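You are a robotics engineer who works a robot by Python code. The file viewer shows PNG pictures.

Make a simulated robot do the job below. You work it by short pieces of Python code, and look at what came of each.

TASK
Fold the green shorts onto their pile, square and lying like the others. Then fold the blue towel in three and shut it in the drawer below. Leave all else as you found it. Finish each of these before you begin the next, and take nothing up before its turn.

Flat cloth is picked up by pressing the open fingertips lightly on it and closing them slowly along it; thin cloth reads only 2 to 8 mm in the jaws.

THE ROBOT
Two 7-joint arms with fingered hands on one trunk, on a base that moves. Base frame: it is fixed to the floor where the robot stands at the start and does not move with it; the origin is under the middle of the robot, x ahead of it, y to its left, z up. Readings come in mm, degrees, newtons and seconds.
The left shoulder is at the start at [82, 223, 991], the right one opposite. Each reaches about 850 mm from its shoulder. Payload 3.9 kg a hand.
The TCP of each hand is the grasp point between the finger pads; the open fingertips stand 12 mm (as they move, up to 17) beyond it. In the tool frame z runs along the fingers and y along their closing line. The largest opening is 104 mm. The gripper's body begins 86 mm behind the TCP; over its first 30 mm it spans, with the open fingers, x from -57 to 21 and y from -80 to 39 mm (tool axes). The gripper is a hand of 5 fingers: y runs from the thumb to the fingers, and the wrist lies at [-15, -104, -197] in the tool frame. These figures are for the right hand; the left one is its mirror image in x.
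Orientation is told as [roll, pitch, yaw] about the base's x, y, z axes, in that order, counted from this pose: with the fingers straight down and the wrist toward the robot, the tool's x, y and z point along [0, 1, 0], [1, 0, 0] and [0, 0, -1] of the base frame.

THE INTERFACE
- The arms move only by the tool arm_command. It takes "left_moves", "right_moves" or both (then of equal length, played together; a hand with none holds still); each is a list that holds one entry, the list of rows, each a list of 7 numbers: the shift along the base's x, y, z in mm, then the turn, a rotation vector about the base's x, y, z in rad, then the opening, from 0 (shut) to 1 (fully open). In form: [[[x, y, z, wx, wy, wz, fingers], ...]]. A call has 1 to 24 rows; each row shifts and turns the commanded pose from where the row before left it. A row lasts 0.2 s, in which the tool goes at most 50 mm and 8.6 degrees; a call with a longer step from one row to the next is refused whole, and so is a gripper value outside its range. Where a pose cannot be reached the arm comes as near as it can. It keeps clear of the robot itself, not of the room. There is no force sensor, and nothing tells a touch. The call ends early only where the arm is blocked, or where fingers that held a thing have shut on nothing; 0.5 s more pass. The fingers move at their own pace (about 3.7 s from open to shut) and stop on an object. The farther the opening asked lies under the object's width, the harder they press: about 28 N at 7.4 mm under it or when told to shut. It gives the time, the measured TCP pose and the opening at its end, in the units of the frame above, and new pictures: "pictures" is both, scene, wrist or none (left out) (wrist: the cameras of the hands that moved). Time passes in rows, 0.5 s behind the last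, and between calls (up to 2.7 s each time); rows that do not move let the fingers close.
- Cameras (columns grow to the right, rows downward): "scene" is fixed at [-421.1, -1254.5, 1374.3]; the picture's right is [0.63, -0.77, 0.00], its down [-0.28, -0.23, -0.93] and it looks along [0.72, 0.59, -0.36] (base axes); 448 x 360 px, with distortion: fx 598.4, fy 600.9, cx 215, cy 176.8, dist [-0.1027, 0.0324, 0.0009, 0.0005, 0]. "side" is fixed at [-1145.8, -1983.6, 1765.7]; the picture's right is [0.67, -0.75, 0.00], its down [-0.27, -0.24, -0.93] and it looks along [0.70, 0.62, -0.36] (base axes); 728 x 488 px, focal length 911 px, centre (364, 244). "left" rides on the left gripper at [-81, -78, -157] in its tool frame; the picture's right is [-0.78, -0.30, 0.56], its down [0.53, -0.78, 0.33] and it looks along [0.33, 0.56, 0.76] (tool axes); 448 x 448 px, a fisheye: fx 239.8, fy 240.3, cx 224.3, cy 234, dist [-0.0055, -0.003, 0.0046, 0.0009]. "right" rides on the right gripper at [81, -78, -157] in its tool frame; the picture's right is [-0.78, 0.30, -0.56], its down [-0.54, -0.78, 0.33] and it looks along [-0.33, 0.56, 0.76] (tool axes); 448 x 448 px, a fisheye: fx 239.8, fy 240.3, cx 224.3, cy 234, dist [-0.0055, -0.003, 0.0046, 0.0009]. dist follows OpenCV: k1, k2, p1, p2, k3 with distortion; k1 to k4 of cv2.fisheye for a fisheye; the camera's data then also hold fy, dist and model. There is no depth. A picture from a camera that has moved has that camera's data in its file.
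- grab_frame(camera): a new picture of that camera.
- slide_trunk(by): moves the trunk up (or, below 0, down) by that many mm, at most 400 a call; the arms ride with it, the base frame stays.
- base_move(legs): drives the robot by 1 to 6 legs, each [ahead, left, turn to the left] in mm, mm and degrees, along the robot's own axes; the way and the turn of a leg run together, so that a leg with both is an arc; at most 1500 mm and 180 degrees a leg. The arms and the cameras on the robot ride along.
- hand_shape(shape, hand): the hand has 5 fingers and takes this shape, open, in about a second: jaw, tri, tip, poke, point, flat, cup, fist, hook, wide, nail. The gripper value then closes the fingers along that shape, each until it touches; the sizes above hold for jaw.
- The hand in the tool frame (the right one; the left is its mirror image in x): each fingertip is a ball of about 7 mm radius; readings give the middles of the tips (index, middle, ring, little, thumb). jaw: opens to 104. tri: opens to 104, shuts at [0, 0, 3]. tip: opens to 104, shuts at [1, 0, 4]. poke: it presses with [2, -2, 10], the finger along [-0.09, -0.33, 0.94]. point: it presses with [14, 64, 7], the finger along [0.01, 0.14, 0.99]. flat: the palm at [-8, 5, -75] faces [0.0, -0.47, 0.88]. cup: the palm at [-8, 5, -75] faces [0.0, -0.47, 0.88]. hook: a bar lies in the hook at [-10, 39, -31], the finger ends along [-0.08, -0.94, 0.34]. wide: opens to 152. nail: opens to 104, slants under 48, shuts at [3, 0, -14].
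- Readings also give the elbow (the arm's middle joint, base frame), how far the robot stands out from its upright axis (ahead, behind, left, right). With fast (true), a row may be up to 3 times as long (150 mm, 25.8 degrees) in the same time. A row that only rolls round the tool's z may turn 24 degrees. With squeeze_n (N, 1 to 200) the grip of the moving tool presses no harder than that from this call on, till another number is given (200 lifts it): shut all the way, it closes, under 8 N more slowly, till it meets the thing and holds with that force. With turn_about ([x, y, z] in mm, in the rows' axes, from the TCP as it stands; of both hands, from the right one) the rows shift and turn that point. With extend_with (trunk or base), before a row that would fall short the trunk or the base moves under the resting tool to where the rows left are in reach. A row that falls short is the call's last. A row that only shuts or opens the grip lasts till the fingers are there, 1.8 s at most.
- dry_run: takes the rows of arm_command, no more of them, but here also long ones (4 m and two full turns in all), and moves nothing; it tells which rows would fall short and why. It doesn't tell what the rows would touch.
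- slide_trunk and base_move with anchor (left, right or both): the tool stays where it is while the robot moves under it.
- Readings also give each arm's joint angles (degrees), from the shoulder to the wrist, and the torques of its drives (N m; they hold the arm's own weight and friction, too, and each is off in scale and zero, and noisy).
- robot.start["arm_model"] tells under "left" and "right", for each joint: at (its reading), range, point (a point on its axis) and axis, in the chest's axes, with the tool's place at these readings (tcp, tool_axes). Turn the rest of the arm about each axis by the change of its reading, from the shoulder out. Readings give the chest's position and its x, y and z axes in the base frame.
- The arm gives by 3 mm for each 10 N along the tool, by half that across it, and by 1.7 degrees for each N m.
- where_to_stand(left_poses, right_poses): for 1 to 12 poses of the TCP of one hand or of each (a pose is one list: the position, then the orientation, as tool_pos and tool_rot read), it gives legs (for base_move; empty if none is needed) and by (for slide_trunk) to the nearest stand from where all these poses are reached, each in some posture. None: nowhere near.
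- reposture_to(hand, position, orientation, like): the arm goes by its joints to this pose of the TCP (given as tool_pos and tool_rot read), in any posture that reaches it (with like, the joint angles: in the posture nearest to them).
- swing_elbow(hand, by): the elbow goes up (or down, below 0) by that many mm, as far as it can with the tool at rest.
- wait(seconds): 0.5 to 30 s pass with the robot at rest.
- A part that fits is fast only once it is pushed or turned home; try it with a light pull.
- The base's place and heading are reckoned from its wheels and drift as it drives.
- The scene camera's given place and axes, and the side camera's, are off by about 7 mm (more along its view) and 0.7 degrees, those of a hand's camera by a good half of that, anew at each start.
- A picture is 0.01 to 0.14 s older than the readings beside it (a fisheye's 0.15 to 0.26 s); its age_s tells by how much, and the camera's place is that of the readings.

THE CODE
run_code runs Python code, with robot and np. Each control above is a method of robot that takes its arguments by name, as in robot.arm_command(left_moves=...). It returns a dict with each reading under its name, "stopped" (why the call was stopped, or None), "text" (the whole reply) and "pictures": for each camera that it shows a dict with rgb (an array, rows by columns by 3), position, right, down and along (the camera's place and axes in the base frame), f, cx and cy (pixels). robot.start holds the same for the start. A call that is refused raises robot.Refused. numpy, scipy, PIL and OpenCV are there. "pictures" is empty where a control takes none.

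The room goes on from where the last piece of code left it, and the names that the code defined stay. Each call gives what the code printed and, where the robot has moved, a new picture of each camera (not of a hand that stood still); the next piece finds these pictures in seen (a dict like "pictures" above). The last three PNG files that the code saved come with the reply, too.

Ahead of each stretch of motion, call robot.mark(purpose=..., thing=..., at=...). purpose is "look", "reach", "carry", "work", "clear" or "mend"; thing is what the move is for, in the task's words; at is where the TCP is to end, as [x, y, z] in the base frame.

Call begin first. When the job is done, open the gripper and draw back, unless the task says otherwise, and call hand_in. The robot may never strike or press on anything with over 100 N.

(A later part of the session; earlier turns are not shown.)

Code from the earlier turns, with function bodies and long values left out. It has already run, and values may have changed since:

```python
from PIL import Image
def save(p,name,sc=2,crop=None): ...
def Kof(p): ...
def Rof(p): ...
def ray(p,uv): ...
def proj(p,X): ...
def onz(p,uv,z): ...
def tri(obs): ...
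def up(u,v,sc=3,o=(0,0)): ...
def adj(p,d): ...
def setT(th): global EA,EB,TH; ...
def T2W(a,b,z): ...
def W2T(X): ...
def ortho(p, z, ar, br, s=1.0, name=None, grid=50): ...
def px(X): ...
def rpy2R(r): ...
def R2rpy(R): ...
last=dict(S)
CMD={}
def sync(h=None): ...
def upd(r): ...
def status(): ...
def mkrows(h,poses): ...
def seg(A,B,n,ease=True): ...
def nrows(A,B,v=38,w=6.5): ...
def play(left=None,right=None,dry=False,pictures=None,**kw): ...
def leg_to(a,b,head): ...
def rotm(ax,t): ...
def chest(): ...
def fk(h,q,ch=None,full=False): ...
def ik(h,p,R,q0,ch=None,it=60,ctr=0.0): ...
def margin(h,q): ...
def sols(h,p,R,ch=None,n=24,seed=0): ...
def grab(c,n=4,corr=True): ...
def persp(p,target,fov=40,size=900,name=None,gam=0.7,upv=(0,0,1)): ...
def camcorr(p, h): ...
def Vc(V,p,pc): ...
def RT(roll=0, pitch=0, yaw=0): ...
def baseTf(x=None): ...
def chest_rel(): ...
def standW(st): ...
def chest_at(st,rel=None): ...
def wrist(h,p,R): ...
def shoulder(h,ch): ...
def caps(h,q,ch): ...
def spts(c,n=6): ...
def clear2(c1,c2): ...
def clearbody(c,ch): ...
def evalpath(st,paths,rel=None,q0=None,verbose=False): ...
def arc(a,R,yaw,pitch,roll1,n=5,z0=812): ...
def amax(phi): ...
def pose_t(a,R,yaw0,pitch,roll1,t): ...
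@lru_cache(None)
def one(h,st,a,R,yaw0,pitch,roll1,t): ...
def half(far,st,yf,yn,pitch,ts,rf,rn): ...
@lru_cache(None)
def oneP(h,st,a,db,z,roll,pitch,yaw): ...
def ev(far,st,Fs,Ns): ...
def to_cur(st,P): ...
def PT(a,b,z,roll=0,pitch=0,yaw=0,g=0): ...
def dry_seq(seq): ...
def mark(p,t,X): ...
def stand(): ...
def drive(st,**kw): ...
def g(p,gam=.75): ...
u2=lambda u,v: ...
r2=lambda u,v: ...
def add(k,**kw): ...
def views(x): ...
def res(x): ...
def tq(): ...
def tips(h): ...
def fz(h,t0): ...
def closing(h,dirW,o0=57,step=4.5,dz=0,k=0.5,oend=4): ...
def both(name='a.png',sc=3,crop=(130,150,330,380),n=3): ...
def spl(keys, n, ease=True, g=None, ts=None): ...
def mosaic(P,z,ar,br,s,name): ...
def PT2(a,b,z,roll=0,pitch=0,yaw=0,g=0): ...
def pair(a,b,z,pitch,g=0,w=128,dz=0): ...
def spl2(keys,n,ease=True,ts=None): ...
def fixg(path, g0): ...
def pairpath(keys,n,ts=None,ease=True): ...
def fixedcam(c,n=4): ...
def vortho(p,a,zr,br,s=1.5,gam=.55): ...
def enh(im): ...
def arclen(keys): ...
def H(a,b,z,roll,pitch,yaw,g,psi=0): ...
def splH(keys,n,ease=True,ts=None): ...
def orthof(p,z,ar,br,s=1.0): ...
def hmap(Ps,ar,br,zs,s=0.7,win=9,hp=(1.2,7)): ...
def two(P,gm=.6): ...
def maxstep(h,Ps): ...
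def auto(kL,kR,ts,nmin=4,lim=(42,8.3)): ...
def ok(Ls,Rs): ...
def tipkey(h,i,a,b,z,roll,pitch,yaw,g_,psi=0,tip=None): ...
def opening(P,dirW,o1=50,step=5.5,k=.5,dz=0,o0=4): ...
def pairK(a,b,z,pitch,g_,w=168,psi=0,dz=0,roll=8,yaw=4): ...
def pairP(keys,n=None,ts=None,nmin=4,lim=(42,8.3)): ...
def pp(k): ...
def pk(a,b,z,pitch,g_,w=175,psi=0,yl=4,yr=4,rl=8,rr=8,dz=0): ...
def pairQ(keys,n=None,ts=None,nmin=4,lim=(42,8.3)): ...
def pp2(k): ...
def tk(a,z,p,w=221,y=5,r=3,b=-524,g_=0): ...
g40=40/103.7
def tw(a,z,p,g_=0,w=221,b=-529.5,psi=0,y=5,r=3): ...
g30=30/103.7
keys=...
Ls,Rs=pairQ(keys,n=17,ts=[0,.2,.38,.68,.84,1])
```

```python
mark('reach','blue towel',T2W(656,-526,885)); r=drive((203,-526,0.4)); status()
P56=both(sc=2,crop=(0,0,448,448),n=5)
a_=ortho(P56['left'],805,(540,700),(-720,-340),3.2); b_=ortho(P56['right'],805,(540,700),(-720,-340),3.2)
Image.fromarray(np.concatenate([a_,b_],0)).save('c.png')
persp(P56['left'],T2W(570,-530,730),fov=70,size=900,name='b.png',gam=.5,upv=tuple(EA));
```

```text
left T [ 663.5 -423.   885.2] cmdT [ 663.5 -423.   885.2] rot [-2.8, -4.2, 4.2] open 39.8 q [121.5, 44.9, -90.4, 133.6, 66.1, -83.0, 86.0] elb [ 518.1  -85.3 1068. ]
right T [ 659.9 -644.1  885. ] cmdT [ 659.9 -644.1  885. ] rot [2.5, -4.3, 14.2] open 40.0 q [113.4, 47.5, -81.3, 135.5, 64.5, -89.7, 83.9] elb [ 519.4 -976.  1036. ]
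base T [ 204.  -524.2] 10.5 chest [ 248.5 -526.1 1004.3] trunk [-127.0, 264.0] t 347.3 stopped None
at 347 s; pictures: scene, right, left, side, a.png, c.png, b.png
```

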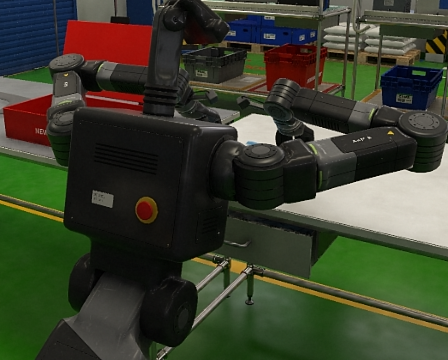

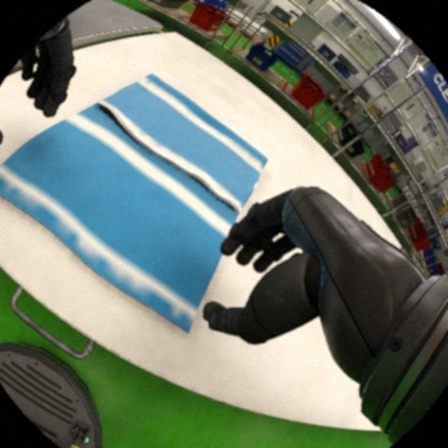

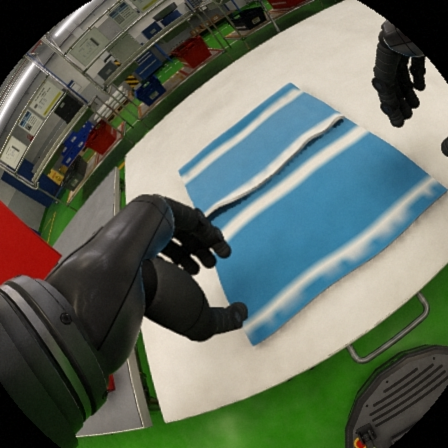

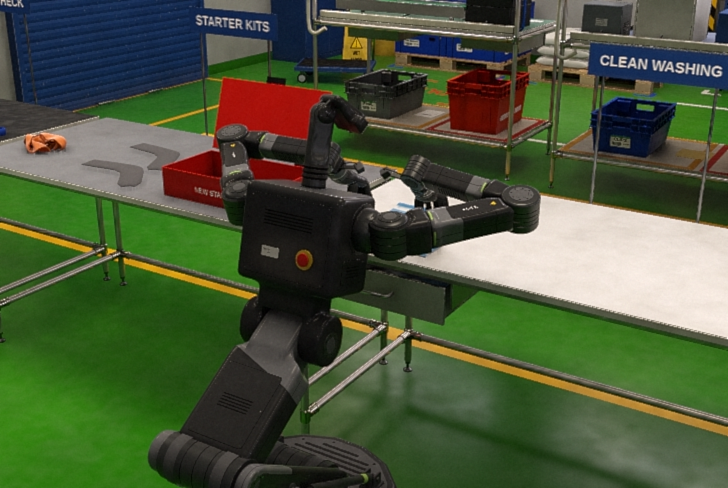

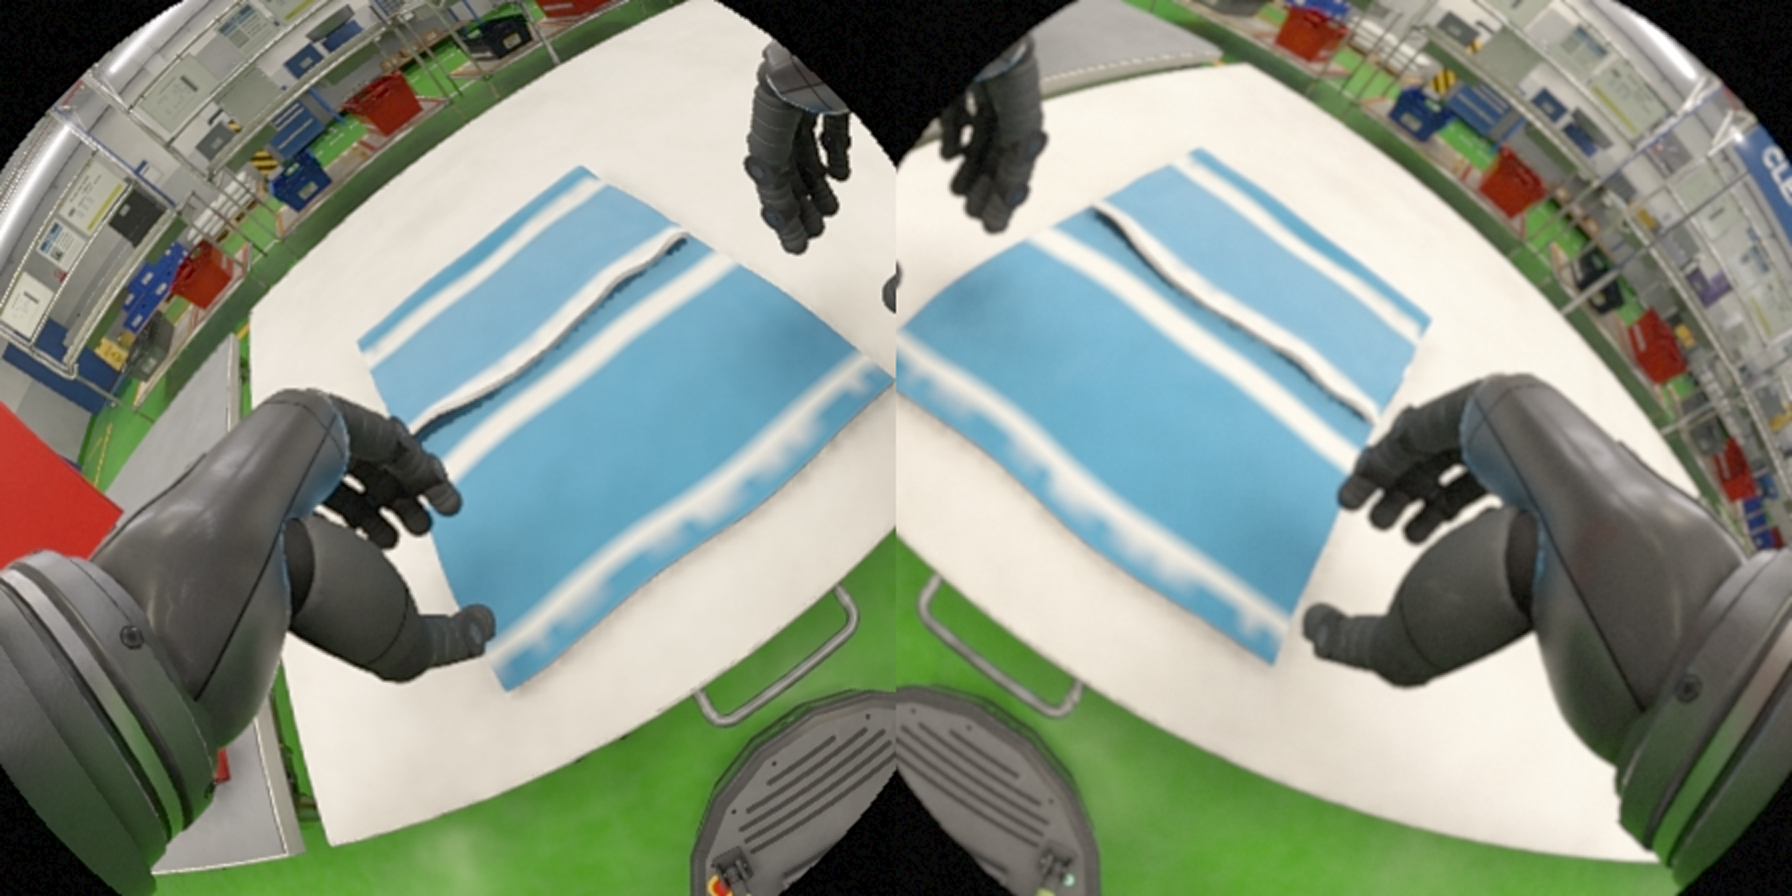

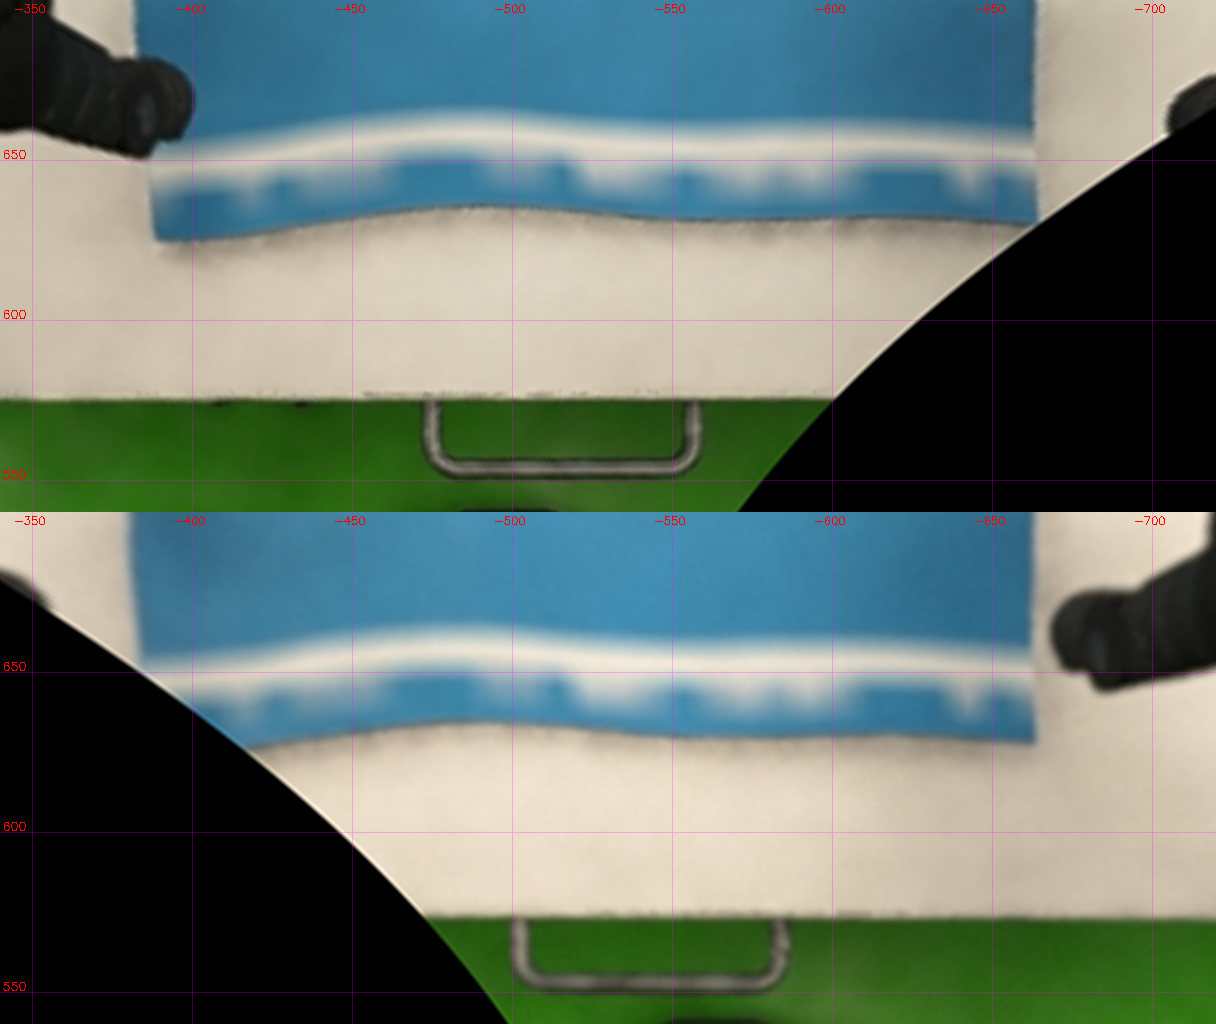

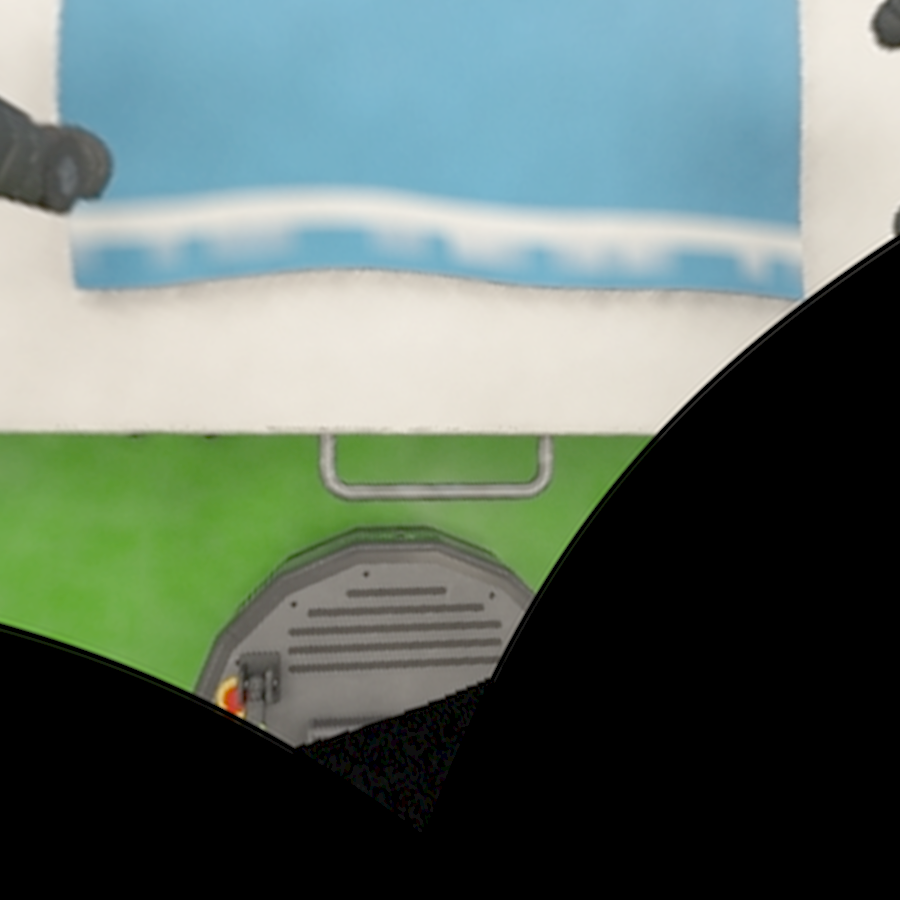

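```python
kc=(661.7,-533.5,885.1,-4.2,g40,221.1,-0.8,5,5,3,3)
kG=tw(645.5,811,-1.2,g40,b=-526,psi=0.8)
Ls,Rs=pairQ([kc,tw(647,845,-2,g40,b=-526.5,psi=0.6),kG],n=7)
Ls+=[Ls[-1]]; Rs+=[Rs[-1]]
c0=dict(CMD); CMD['left']=Ls[-1]; CMD['right']=Rs[-1]
cL=closing('left',EA,o0=40); cR=closing('right',EA,o0=40); CMD.update(c0)
if ok(Ls+cL,Rs+cR):
    mark('reach','blue towel',cL[-1][0]); r=play(Ls+cL,Rs+cR); status(); print(tips('left'),tips('right'))
    P57=both(sc=3,crop=(130,150,370,380),n=4)
```

```text
left T [ 661.1 -416.9  813.4] cmdT [ 662.  -415.5  811. ] rot [-3.2, -1.7, 5.4] open 6.9 q [113.0, 45.7, -97.1, 134.7, 55.1, -79.7, 90.0] elb [ 522.9  -81.  1031. ]
right T [ 664.5 -635.8  813.5] cmdT [ 665.  -636.5  811. ] rot [2.8, -1.9, 15.7] open 7.6 q [104.3, 46.7, -87.8, 134.5, 53.5, -84.3, 84.8] elb [ 526.2 -972.1  998. ]
base T [ 204.  -524.2] 10.5 chest [ 246.7 -526.3 1005.3] trunk [-127.0, 264.0] t 351.3 stopped None
[[ 673.7 -420.   810.2]
 [ 670.  -407.   811.7]
 [ 669.  -389.8  811.9]
 [ 672.2 -373.6  823.5]
 [ 660.  -417.   814.4]] [[ 676.  -623.5  810.9]
 [ 676.2 -645.1  810.7]
 [ 674.3 -661.9  812. ]
 [ 677.2 -678.7  822.9]
 [ 662.2 -633.2  814.3]]
at 351 s; pictures: scene, right, left, side, a.png
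```

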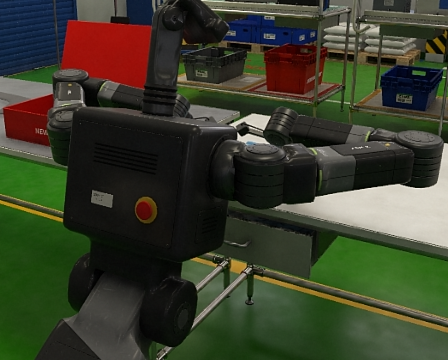

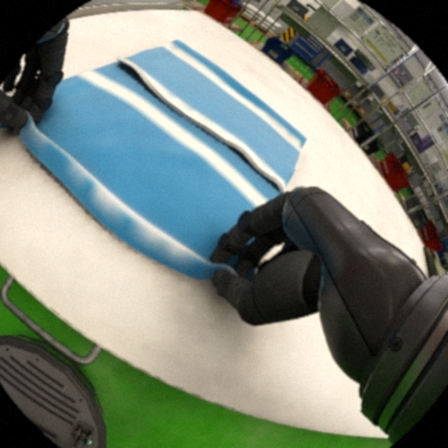

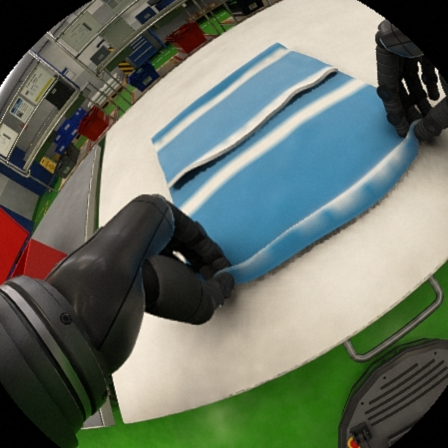

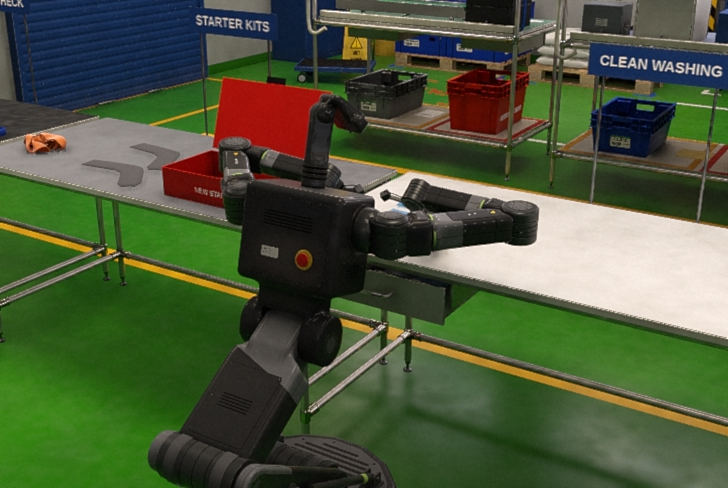

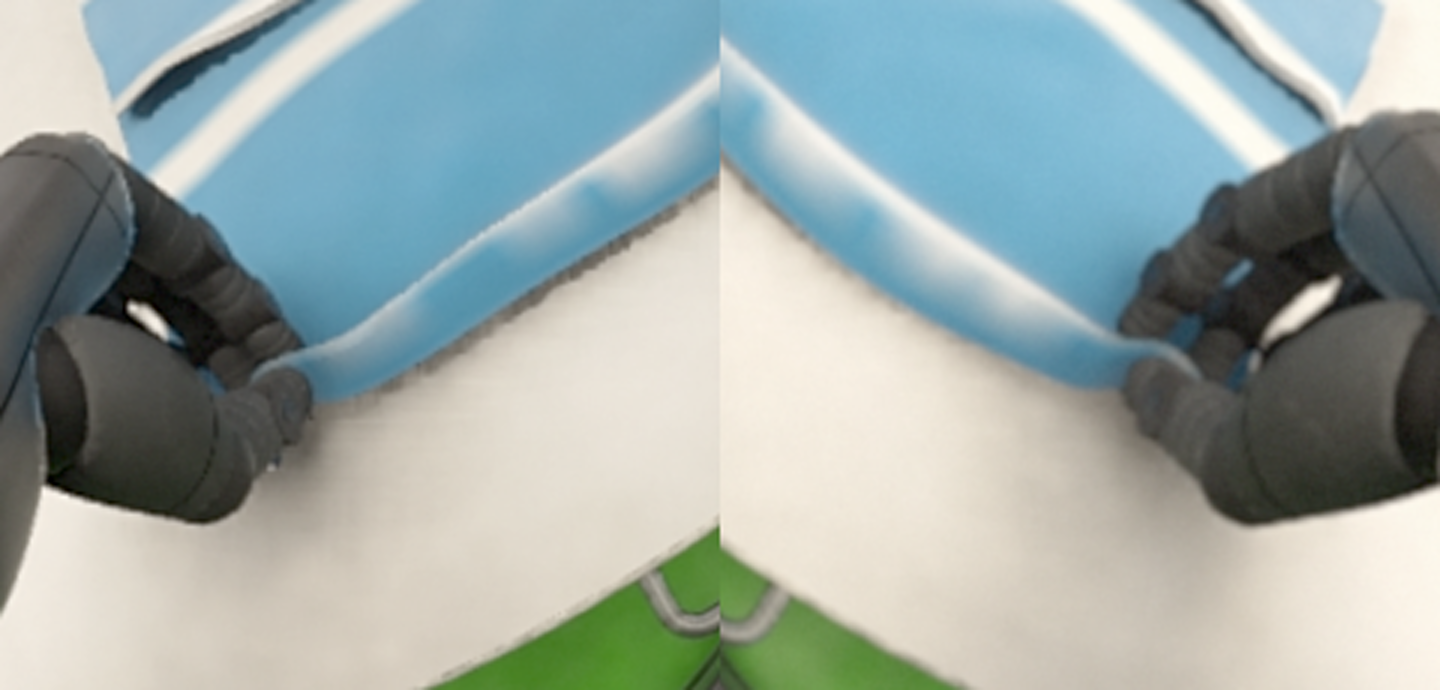

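```python
keys=[tw(663.5,811,-1.2,b=-526,psi=.8),tw(675,848,-1,b=-526,psi=.8),tw(715,892,1,w=222,b=-526.5,psi=.7),tw(775,912,4,w=223,b=-527,psi=.6),tw(830,906,8,w=223,b=-527.5,psi=.4),tw(885,874,12,w=223,b=-528,psi=.3),tw(926,832,15,w=223,b=-528.5,psi=.2)]
Ls,Rs=pairQ(keys,n=19)
if ok(Ls,Rs):
    mark('work','blue towel',Ls[-1][0]); r=play(Ls,Rs); status(); print(tips('left'),tips('right'))
    P58=both(sc=2,crop=(0,0,448,448),n=4)
    mosaic(P58,815,(740,1050),(-720,-340),1.8,'c.png')
```

```text
left T [ 925.5 -418.9  832.2] cmdT [ 925.6 -417.   832. ] rot [-4.4, 14.6, 4.9] open 3.9 q [109.3, 13.9, -88.7, 45.9, 84.6, -73.3, 29.5] elb [ 605.2 -241.8 1023. ]
right T [ 926.1 -637.3  832.6] cmdT [ 926.4 -640.   832. ] rot [4.6, 14.5, 15.3] open 0.7 q [106.4, 15.2, -81.3, 47.1, 78.3, -76.2, 28.9] elb [ 607.9 -813.9 1010. ]
base T [ 204.  -524.2] 10.5 chest [ 251.1 -526.  1003.5] trunk [-127.0, 264.0] t 355.7 stopped None
[[ 936.7 -422.   825.6]
 [ 933.7 -408.7  826.9]
 [ 930.6 -390.5  830. ]
 [ 936.6 -375.8  839. ]
 [ 925.3 -419.1  832.6]] [[ 932.9 -628.2  825.2]
 [ 935.8 -648.   825.8]
 [ 931.1 -664.6  829.6]
 [ 937.3 -680.3  840.5]
 [ 926.9 -638.6  833. ]]
at 356 s; pictures: scene, right, left, side, a.png, c.png
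```

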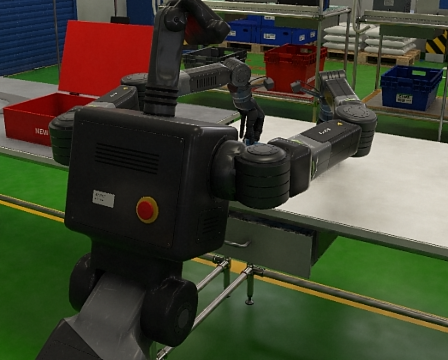

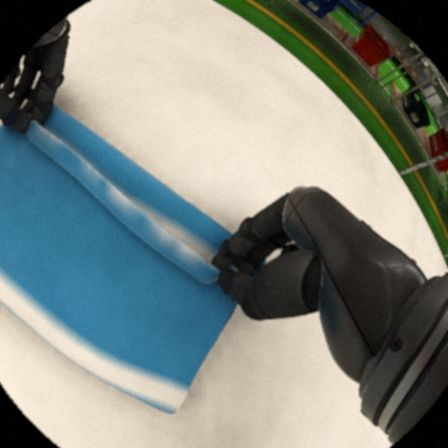

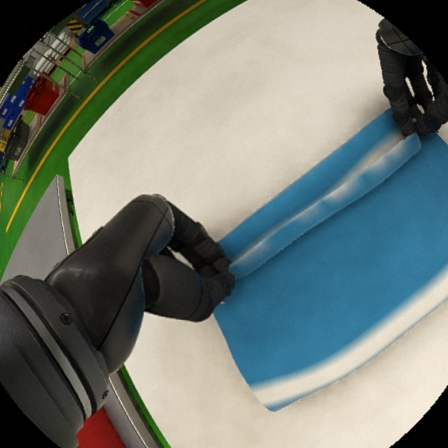

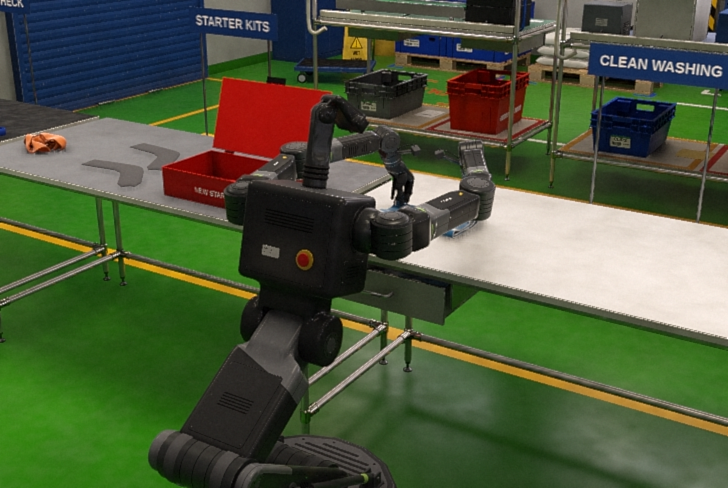

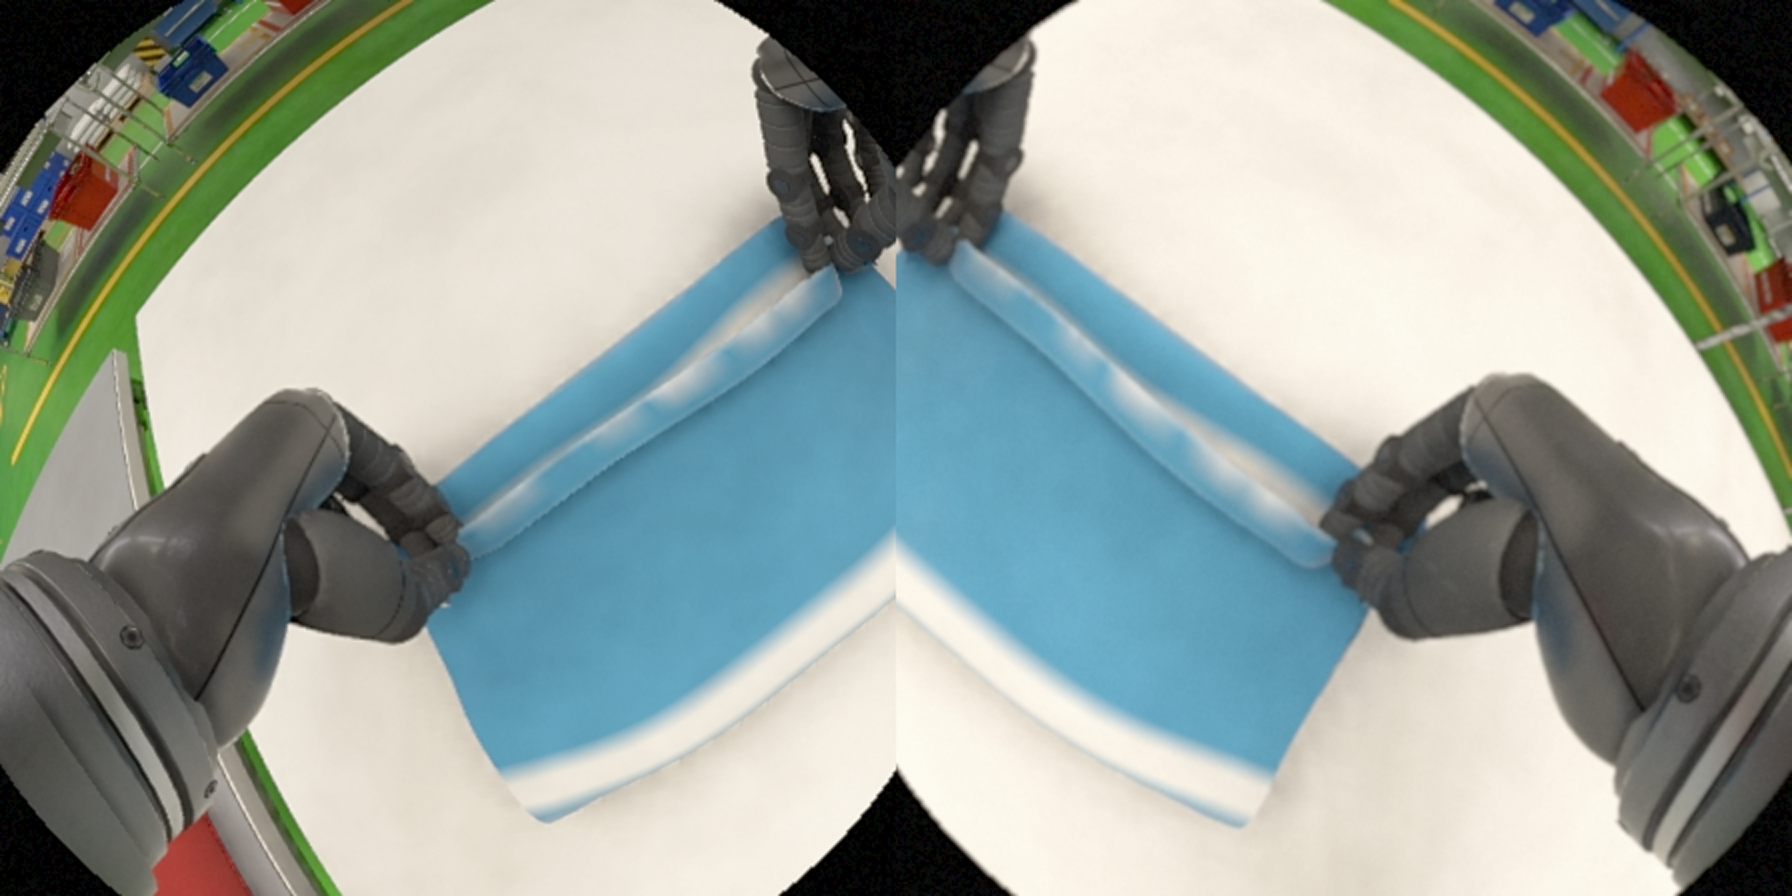

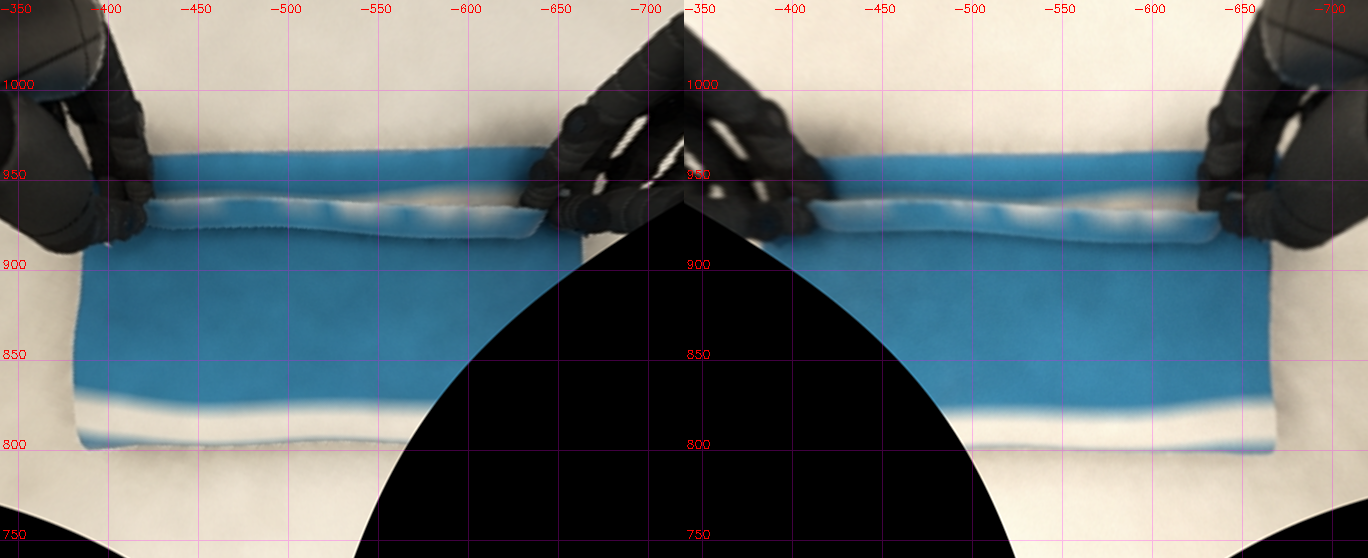

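```python
keys=[tw(926,832,15,0,w=223,b=-528.5,psi=.2),tw(931,831,9,.17,w=223,b=-528.5),tw(942,830,2,g30,w=223,b=-528.5),tw(988,830,-2,g30,w=223,b=-528.5),tw(990,858,-5,.35,w=223,b=-528.5),tw(960,905,-8,g40,w=225,b=-528)]
Ls,Rs=pairQ(keys,n=17,ts=[0,.16,.32,.62,.78,1])
for P in Ls+Rs:
    if 0<P[2]<.135: P[2]=.135
if ok(Ls,Rs):
    mark('clear','blue towel',Ls[-1][0]); r=play(Ls,Rs); status()
    P59=both(sc=2,crop=(0,0,448,448),n=5)
    mosaic(P59,815,(740,1050),(-720,-340),1.8,'c.png')
```

```text
left T [ 959.9 -415.8  904.8] cmdT [ 960.  -415.5  905. ] rot [-2.2, -8.2, 4.9] open 40.7 q [115.0, 22.1, -92.3, 63.8, 70.5, -59.1, 43.5] elb [ 588.9 -196.2 1053. ]
right T [ 959.5 -640.3  904.7] cmdT [ 960.  -640.5  905. ] rot [2.4, -8.4, 15.0] open 39.8 q [111.0, 23.6, -84.7, 65.2, 65.1, -62.7, 42.5] elb [ 591.5 -860.8 1034. ]
base T [ 204.  -524.2] 10.5 chest [ 250.  -526.1 1004.3] trunk [-127.0, 264.0] t 360.0 stopped None
at 360 s; pictures: scene, right, left, side, a.png, c.png
```

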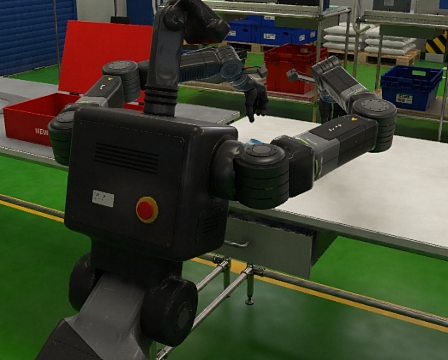

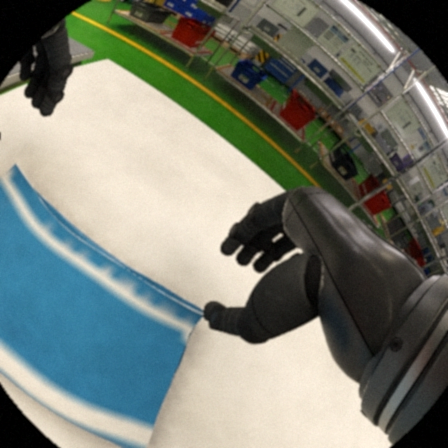

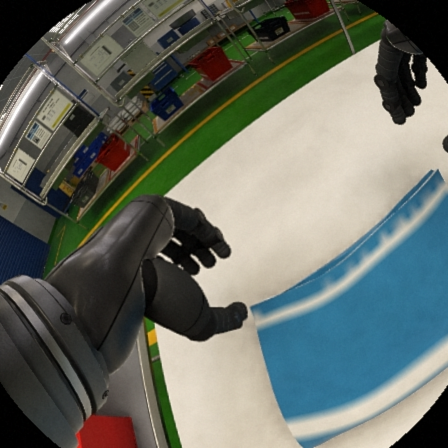

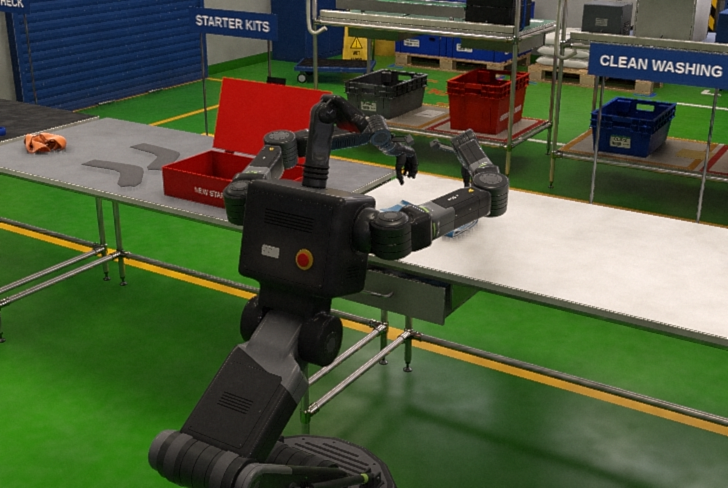

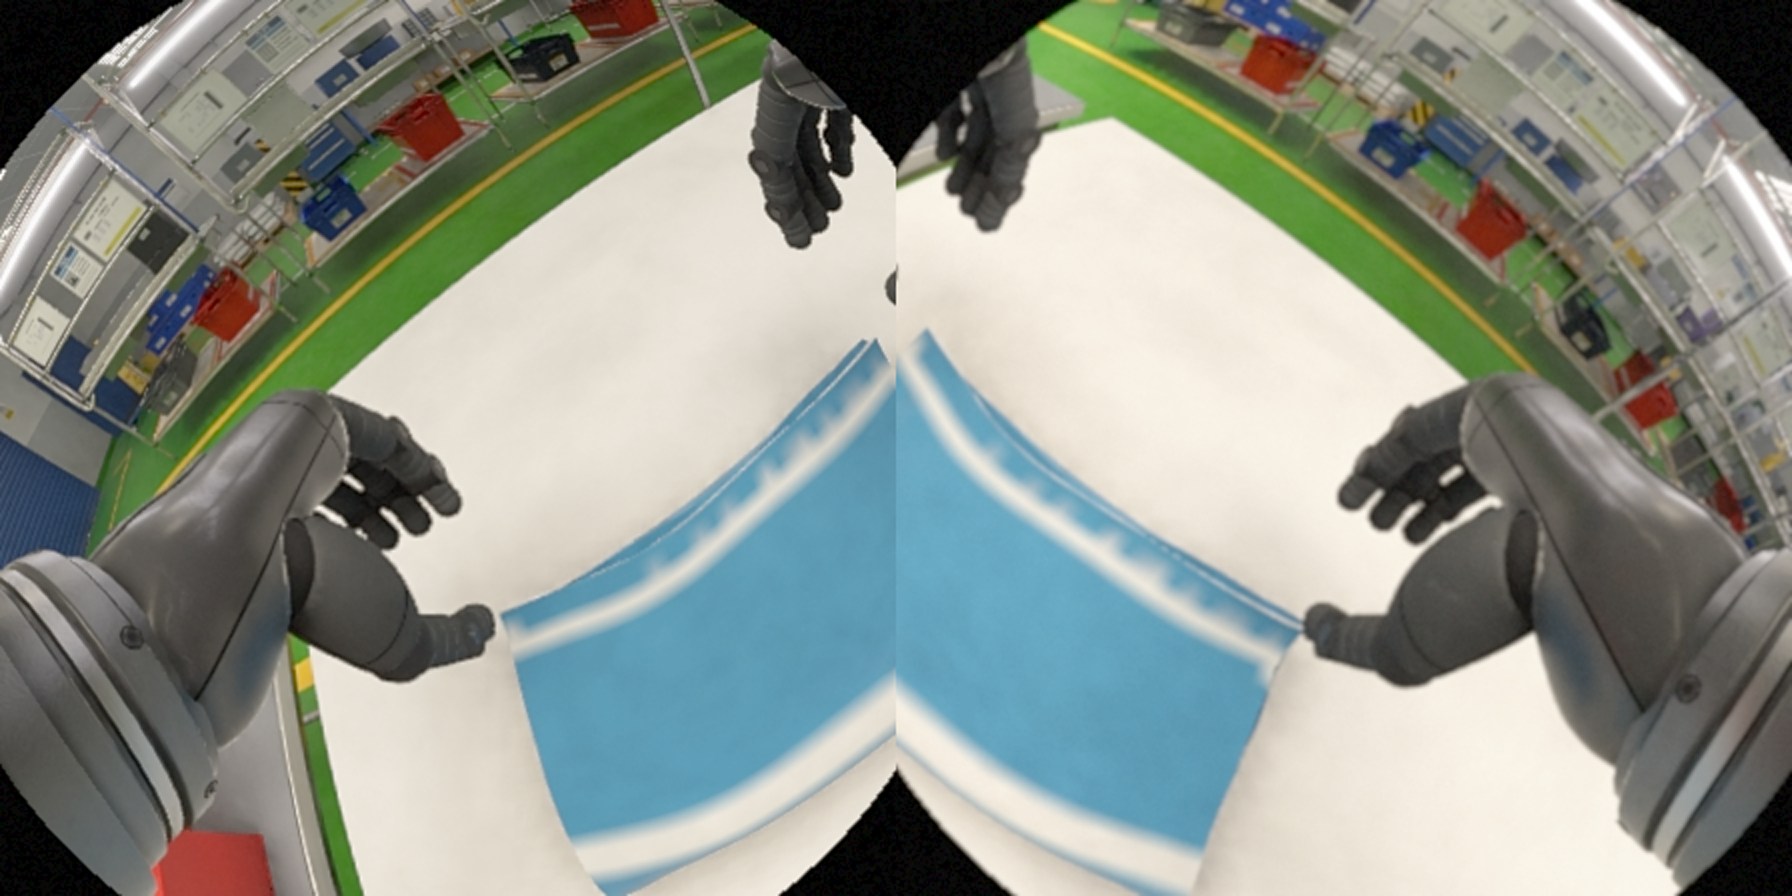

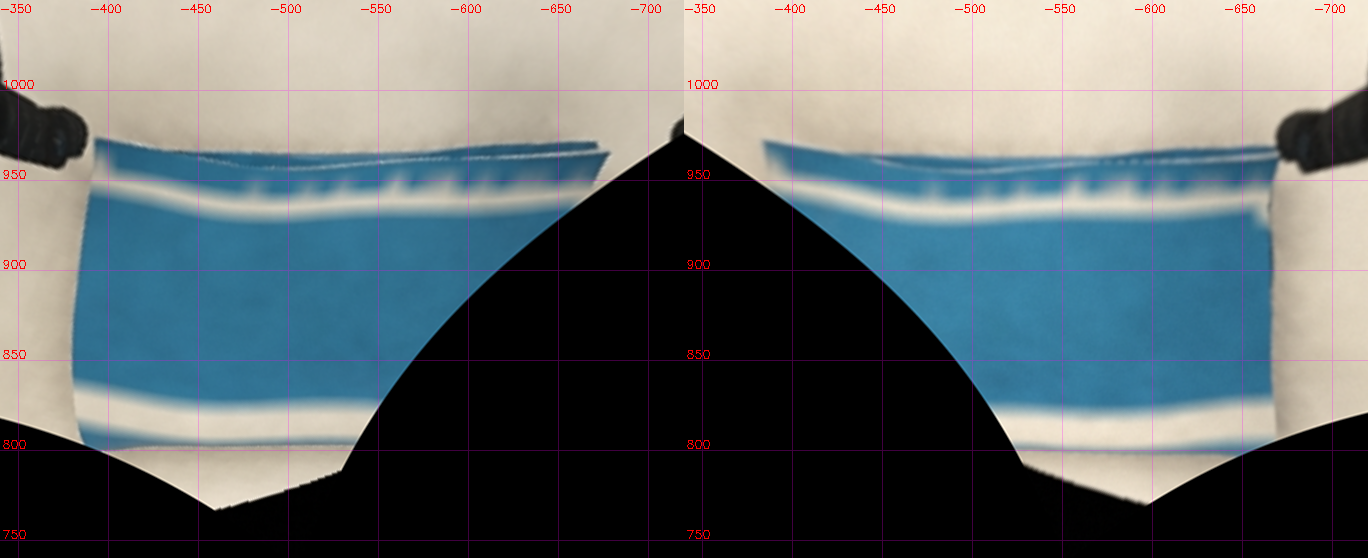

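```python
def panel(P,z,ar,br,s):
    return np.concatenate([ortho(P['left'],z,ar,br,s,grid=10),ortho(P['right'],z,ar,br,s,grid=10)],1)
# plane sweep on the handle
for nm,P in (('P56',P56),('P57',P57)):
    best=[]
    for z in np.arange(660,740,2.):
        A=ortho(P['left'],z,(520,572),(-610,-450),2,grid=0).astype(float); B=ortho(P['right'],z,(520,572),(-610,-450),2,grid=0).astype(float)
        f=lambda I:(I[...,1]-0.5*(I[...,0]+I[...,2]))/(I.sum(-1)+1)
        A,B=f(A),f(B); A-=A.mean(); B-=B.mean(); best.append(((A*B).sum()/np.sqrt((A*A).sum()*(B*B).sum()),z))
    print(nm,sorted(best)[-3:])
z=sorted(best)[-1][1]
Image.fromarray(np.concatenate([panel(P56,z,(510,610),(-610,-450),4),panel(P57,z,(510,610),(-610,-450),4)],0)).save('a.png')
print(last['right_shape'])
print(robot.start['arm_model']['right'])
```

```text
P56 [(np.float64(0.6219695618636221), np.float64(694.0)), (np.float64(0.6240986444454455), np.float64(690.0)), (np.float64(0.6246790487478299), np.float64(692.0))]
P57 [(np.float64(0.17912147464281833), np.float64(698.0)), (np.float64(0.17957334579471507), np.float64(694.0)), (np.float64(0.18088981034748292), np.float64(696.0))]
jaw
{'at': [13.69, 139.55, -40.26, 125.88, 19.39, 1.08, 106.09], 'range': [[-66.0, 170.0], [-23.0, 147.0], [-147.0, 147.0], [2.0, 144.0], [-164.0, 164.0], [-115.0, 115.0], [-172.0, 172.0]], 'point': [[37.9, -151.6, 0.6], [37.9, -221.1, 0.7], [20.0, -284.7, 73.5], [-4.8, -443.0, 238.7], [78.3, -461.1, 188.6], [240.3, -465.2, 62.0], [283.5, -465.3, 27.9]], 'axis': [[-0.0005, -1.0, 0.0019], [-0.9711, 0.0, -0.2385], [-0.1818, -0.6472, 0.7403], [0.5098, 0.5817, 0.6338], [0.7879, -0.0199, -0.6155], [0.5955, 0.2788, 0.7534], [0.7848, -0.0018, -0.6197]], 'slides': [False, False, False, False, False, False, False], 'tcp': [391.4, -450.7, -102.3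], 'tool_axes': [[0.0003, 1.0, -0.0025], [0.9672, 0.0003, 0.2538], [0.2538, -0.0025, -0.9672]]}
at 360 s; pictures: a.png
```

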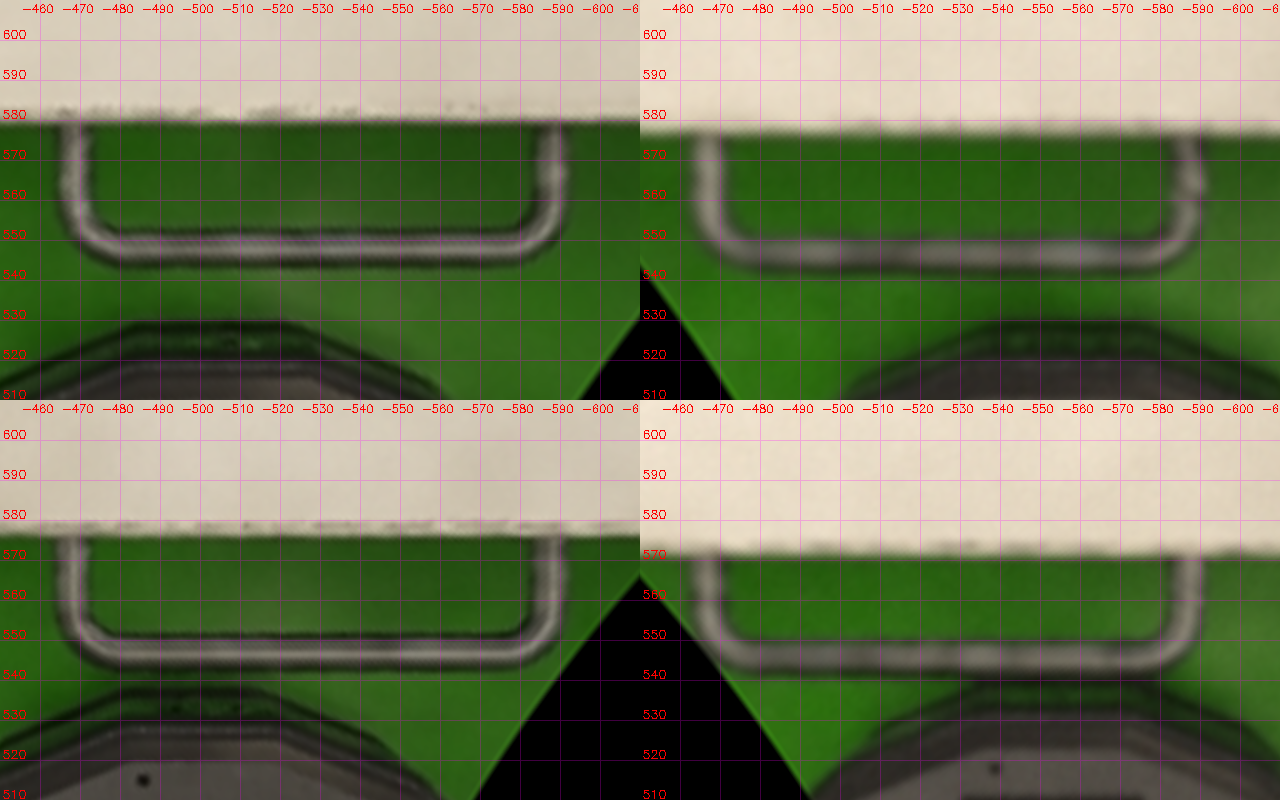

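```python
def dryq(st,Lp,Rp):
    a={}
    if Lp: a['left_moves']=[mkrows('left',[to_cur(st,l) for l in Lp])]
    if Rp: a['right_moves']=[mkrows('right',[to_cur(st,l) for l in Rp])]
    t=robot.dry_run(**a)['text']; return '\n'.join(l for l in t.split('\n') if 'fingertips' not in l)
import re
for a0,b0 in [(35,-526),(35,-450)]:
  for roll,pitch,yaw in [(0,-34,0),(20,-34,5),(35,-32,10),(45,-30,15)]:
    st=(a0,b0,0); hb=-545
    Rp=[H(700,-660,900,3,-12,5,.3),H(540,-650,870,roll*.4,-20,yaw,.3),H(480,-580,770,roll*.8,pitch,yaw,.3),H(525,hb,725,roll,pitch,yaw,.3)]+[H(a,hb,694,roll,pitch,yaw,0) for a in (547,500,450,400,370,340,310,280,250)]
    t=dryq(st,None,Rp); print(a0,b0,roll,pitch,yaw,t[:230])
```

```text
35 -526 0 -34 0 right hand would fall short: row 10, 11, 12, 13 (row 10: the arm would meet the robot's body; short by 31.0 mm and 0.0 degrees; the last pose is in reach with the trunk moved by 200.0 mm; with extend_with the robot looks for a pla
35 -526 20 -34 5 right hand would fall short: row 3, 10, 11, 12, 13 (row 3: joint 4 at its end (1 is at the shoulder); short by 67.0 mm and 8.0 degrees; the last pose is in reach with the trunk moved by 150.0 mm; with extend_with the robot looks f
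35 -526 35 -32 10 every row is in reach
35 -526 45 -30 15 every row is in reach
35 -450 0 -34 0 right hand would fall short: row 3, 4, 10, 11, 12, 13 (row 3: joint 4 at its end (1 is at the shoulder); short by 100.0 mm and 10.0 degrees; the last pose is in reach with the trunk moved by 200.0 mm; with extend_with the robot lo
35 -450 20 -34 5 right hand would fall short: row 3, 4, 9, 10, 11, 12, 13 (row 3: joint 4 at its end (1 is at the shoulder); short by 92.0 mm and 10.0 degrees; the last pose is in reach with the trunk moved by 50.0 mm; with extend_with the robot l
35 -450 35 -32 10 every row is in reach
35 -450 45 -30 15 every row is in reach
at 360 s; pictures: scene, side
```

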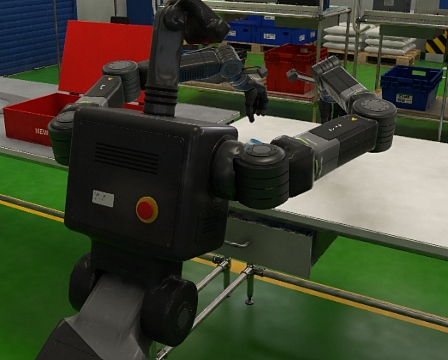

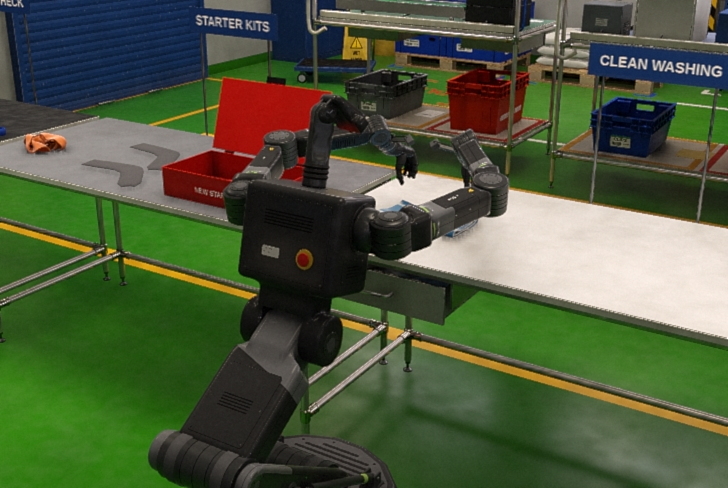

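```python
st=(35,-526,0)
for roll,pitch,yaw in [(35,-32,10),(38,-32,4),(42,-32,0),(36,-36,6)]:
    hb=-535
    Rp=[H(700,-660,900,3,-12,5,.3),H(540,-660,870,roll*.5,-20,yaw,.3),H(490,-600,770,roll*.9,pitch,yaw,.3),H(525,hb-20,725,roll,pitch,yaw,.3)]+[H(a,hb,690,roll,pitch,yaw,0) for a in (550,500,450,400,370,340,310,280,250)]
    print(roll,pitch,yaw,dryq(st,None,Rp)[:200])
    p,R,_=H(0,0,0,roll,pitch,yaw,0)
    pts={'idx':(6,20,4),'mid':(-11,20,5),'ring':(-28,21,0),'lit':(-43,22,-12),'thumb':(0,-21,3),'midj':(-11,40,-40),'litj':(-45,38,-55),'cam':(81,-78,-157),'wrist':(-15,-104,-197)}
    print({k:W2T(R@(np.array(v,float)+[0,0,8])).round().tolist() for k,v in pts.items()})
seq=[pp2(tw(a,z,p,b=-526)) for a,z,p in [(800,880,-4),(822,811,-1.5),(838,811,-1.5),(820,900,-5),(760,980,-10),(620,980,-8),(540,900,-3),(535,790,0),(480,720,0),(420,665,0),(400,670,0),(410,820,0)]]
print(dryq(st,[s[0] for s in seq],[s[1] for s in seq]))
```

```text
35 -32 10 right hand would fall short: row 13 (row 13: the arm would meet the robot's body; short by 4.0 mm and 0.0 degrees; the last pose is in reach with the trunk moved by 100.0 mm; with extend_with the robo
{'idx': [18.0, 15.0, 6.0], 'mid': [26.0, 1.0, -1.0], 'ring': [32.0, -15.0, -4.0], 'lit': [35.0, -34.0, -1.0], 'thumb': [-12.0, 3.0, -20.0], 'midj': [22.0, -22.0, 42.0], 'litj': [29.0, -58.0, 38.0], 'cam': [-162.0, -31.0, 88.0], 'wrist': [-157.0, -135.0, 62.0]}
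38 -32 4 right hand would fall short: row 13 (row 13: the arm would meet the robot's body; short by 7.0 mm and 0.0 degrees; the last pose is in reach with the trunk moved by 100.0 mm; with extend_with the robo
{'idx': [19.0, 13.0, 6.0], 'mid': [26.0, 0.0, -3.0], 'ring': [31.0, -16.0, -7.0], 'lit': [33.0, -35.0, -6.0], 'thumb': [-13.0, 6.0, -19.0], 'midj': [24.0, -26.0, 39.0], 'litj': [29.0, -62.0, 31.0], 'cam': [-158.0, -32.0, 95.0], 'wrist': [-159.0, -134.0, 60.0]}
42 -32 0 right hand would fall short: row 13 (row 13: the arm would meet the robot's body; short by 4.0 mm and 0.0 degrees; the last pose is in reach with the trunk moved by 100.0 mm; with extend_with the robo
{'idx': [20.0, 12.0, 6.0], 'mid': [26.0, 1.0, -4.0], 'ring': [31.0, -15.0, -10.0], 'lit': [32.0, -35.0, -10.0], 'thumb': [-13.0, 7.0, -18.0], 'midj': [25.0, -30.0, 35.0], 'litj': [30.0, -65.0, 24.0], 'cam': [-154.0, -40.0, 99.0], 'wrist': [-157.0, -138.0, 55.0]}
36 -36 6 right hand would fall short: row 13 (row 13: the arm would meet the robot's body; short by 18.0 mm and 0.0 degrees; the last pose is in reach with the trunk moved by 100.0 mm; with extend_with the rob
{'idx': [19.0, 14.0, 7.0], 'mid': [26.0, 0.0, -0.0], 'ring': [32.0, -16.0, -3.0], 'lit': [33.0, -35.0, -1.0], 'thumb': [-11.0, 5.0, -21.0], 'midj': [20.0, -24.0, 42.0], 'litj': [26.0, -61.0, 36.0], 'cam': [-165.0, -29.0, 81.0], 'wrist': [-163.0, -132.0, 52.0]}
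left hand would fall short: row 12 (row 12: joint 4 at its end (1 is at the shoulder); short by 151.0 mm and 0.0 degrees; the last pose is in reach with the trunk moved by 100.0 mm; with extend_with the robot looks for a place from which the rows are in reach)
right hand would fall short: row 12 (row 12: joint 4 at its end (1 is at the shoulder); short by 147.0 mm and 0.0 degrees; the last pose is in reach with the trunk moved by 100.0 mm; with extend_with the robot looks for a place from which the rows are in reach)
at 360 s; pictures: scene, side
```

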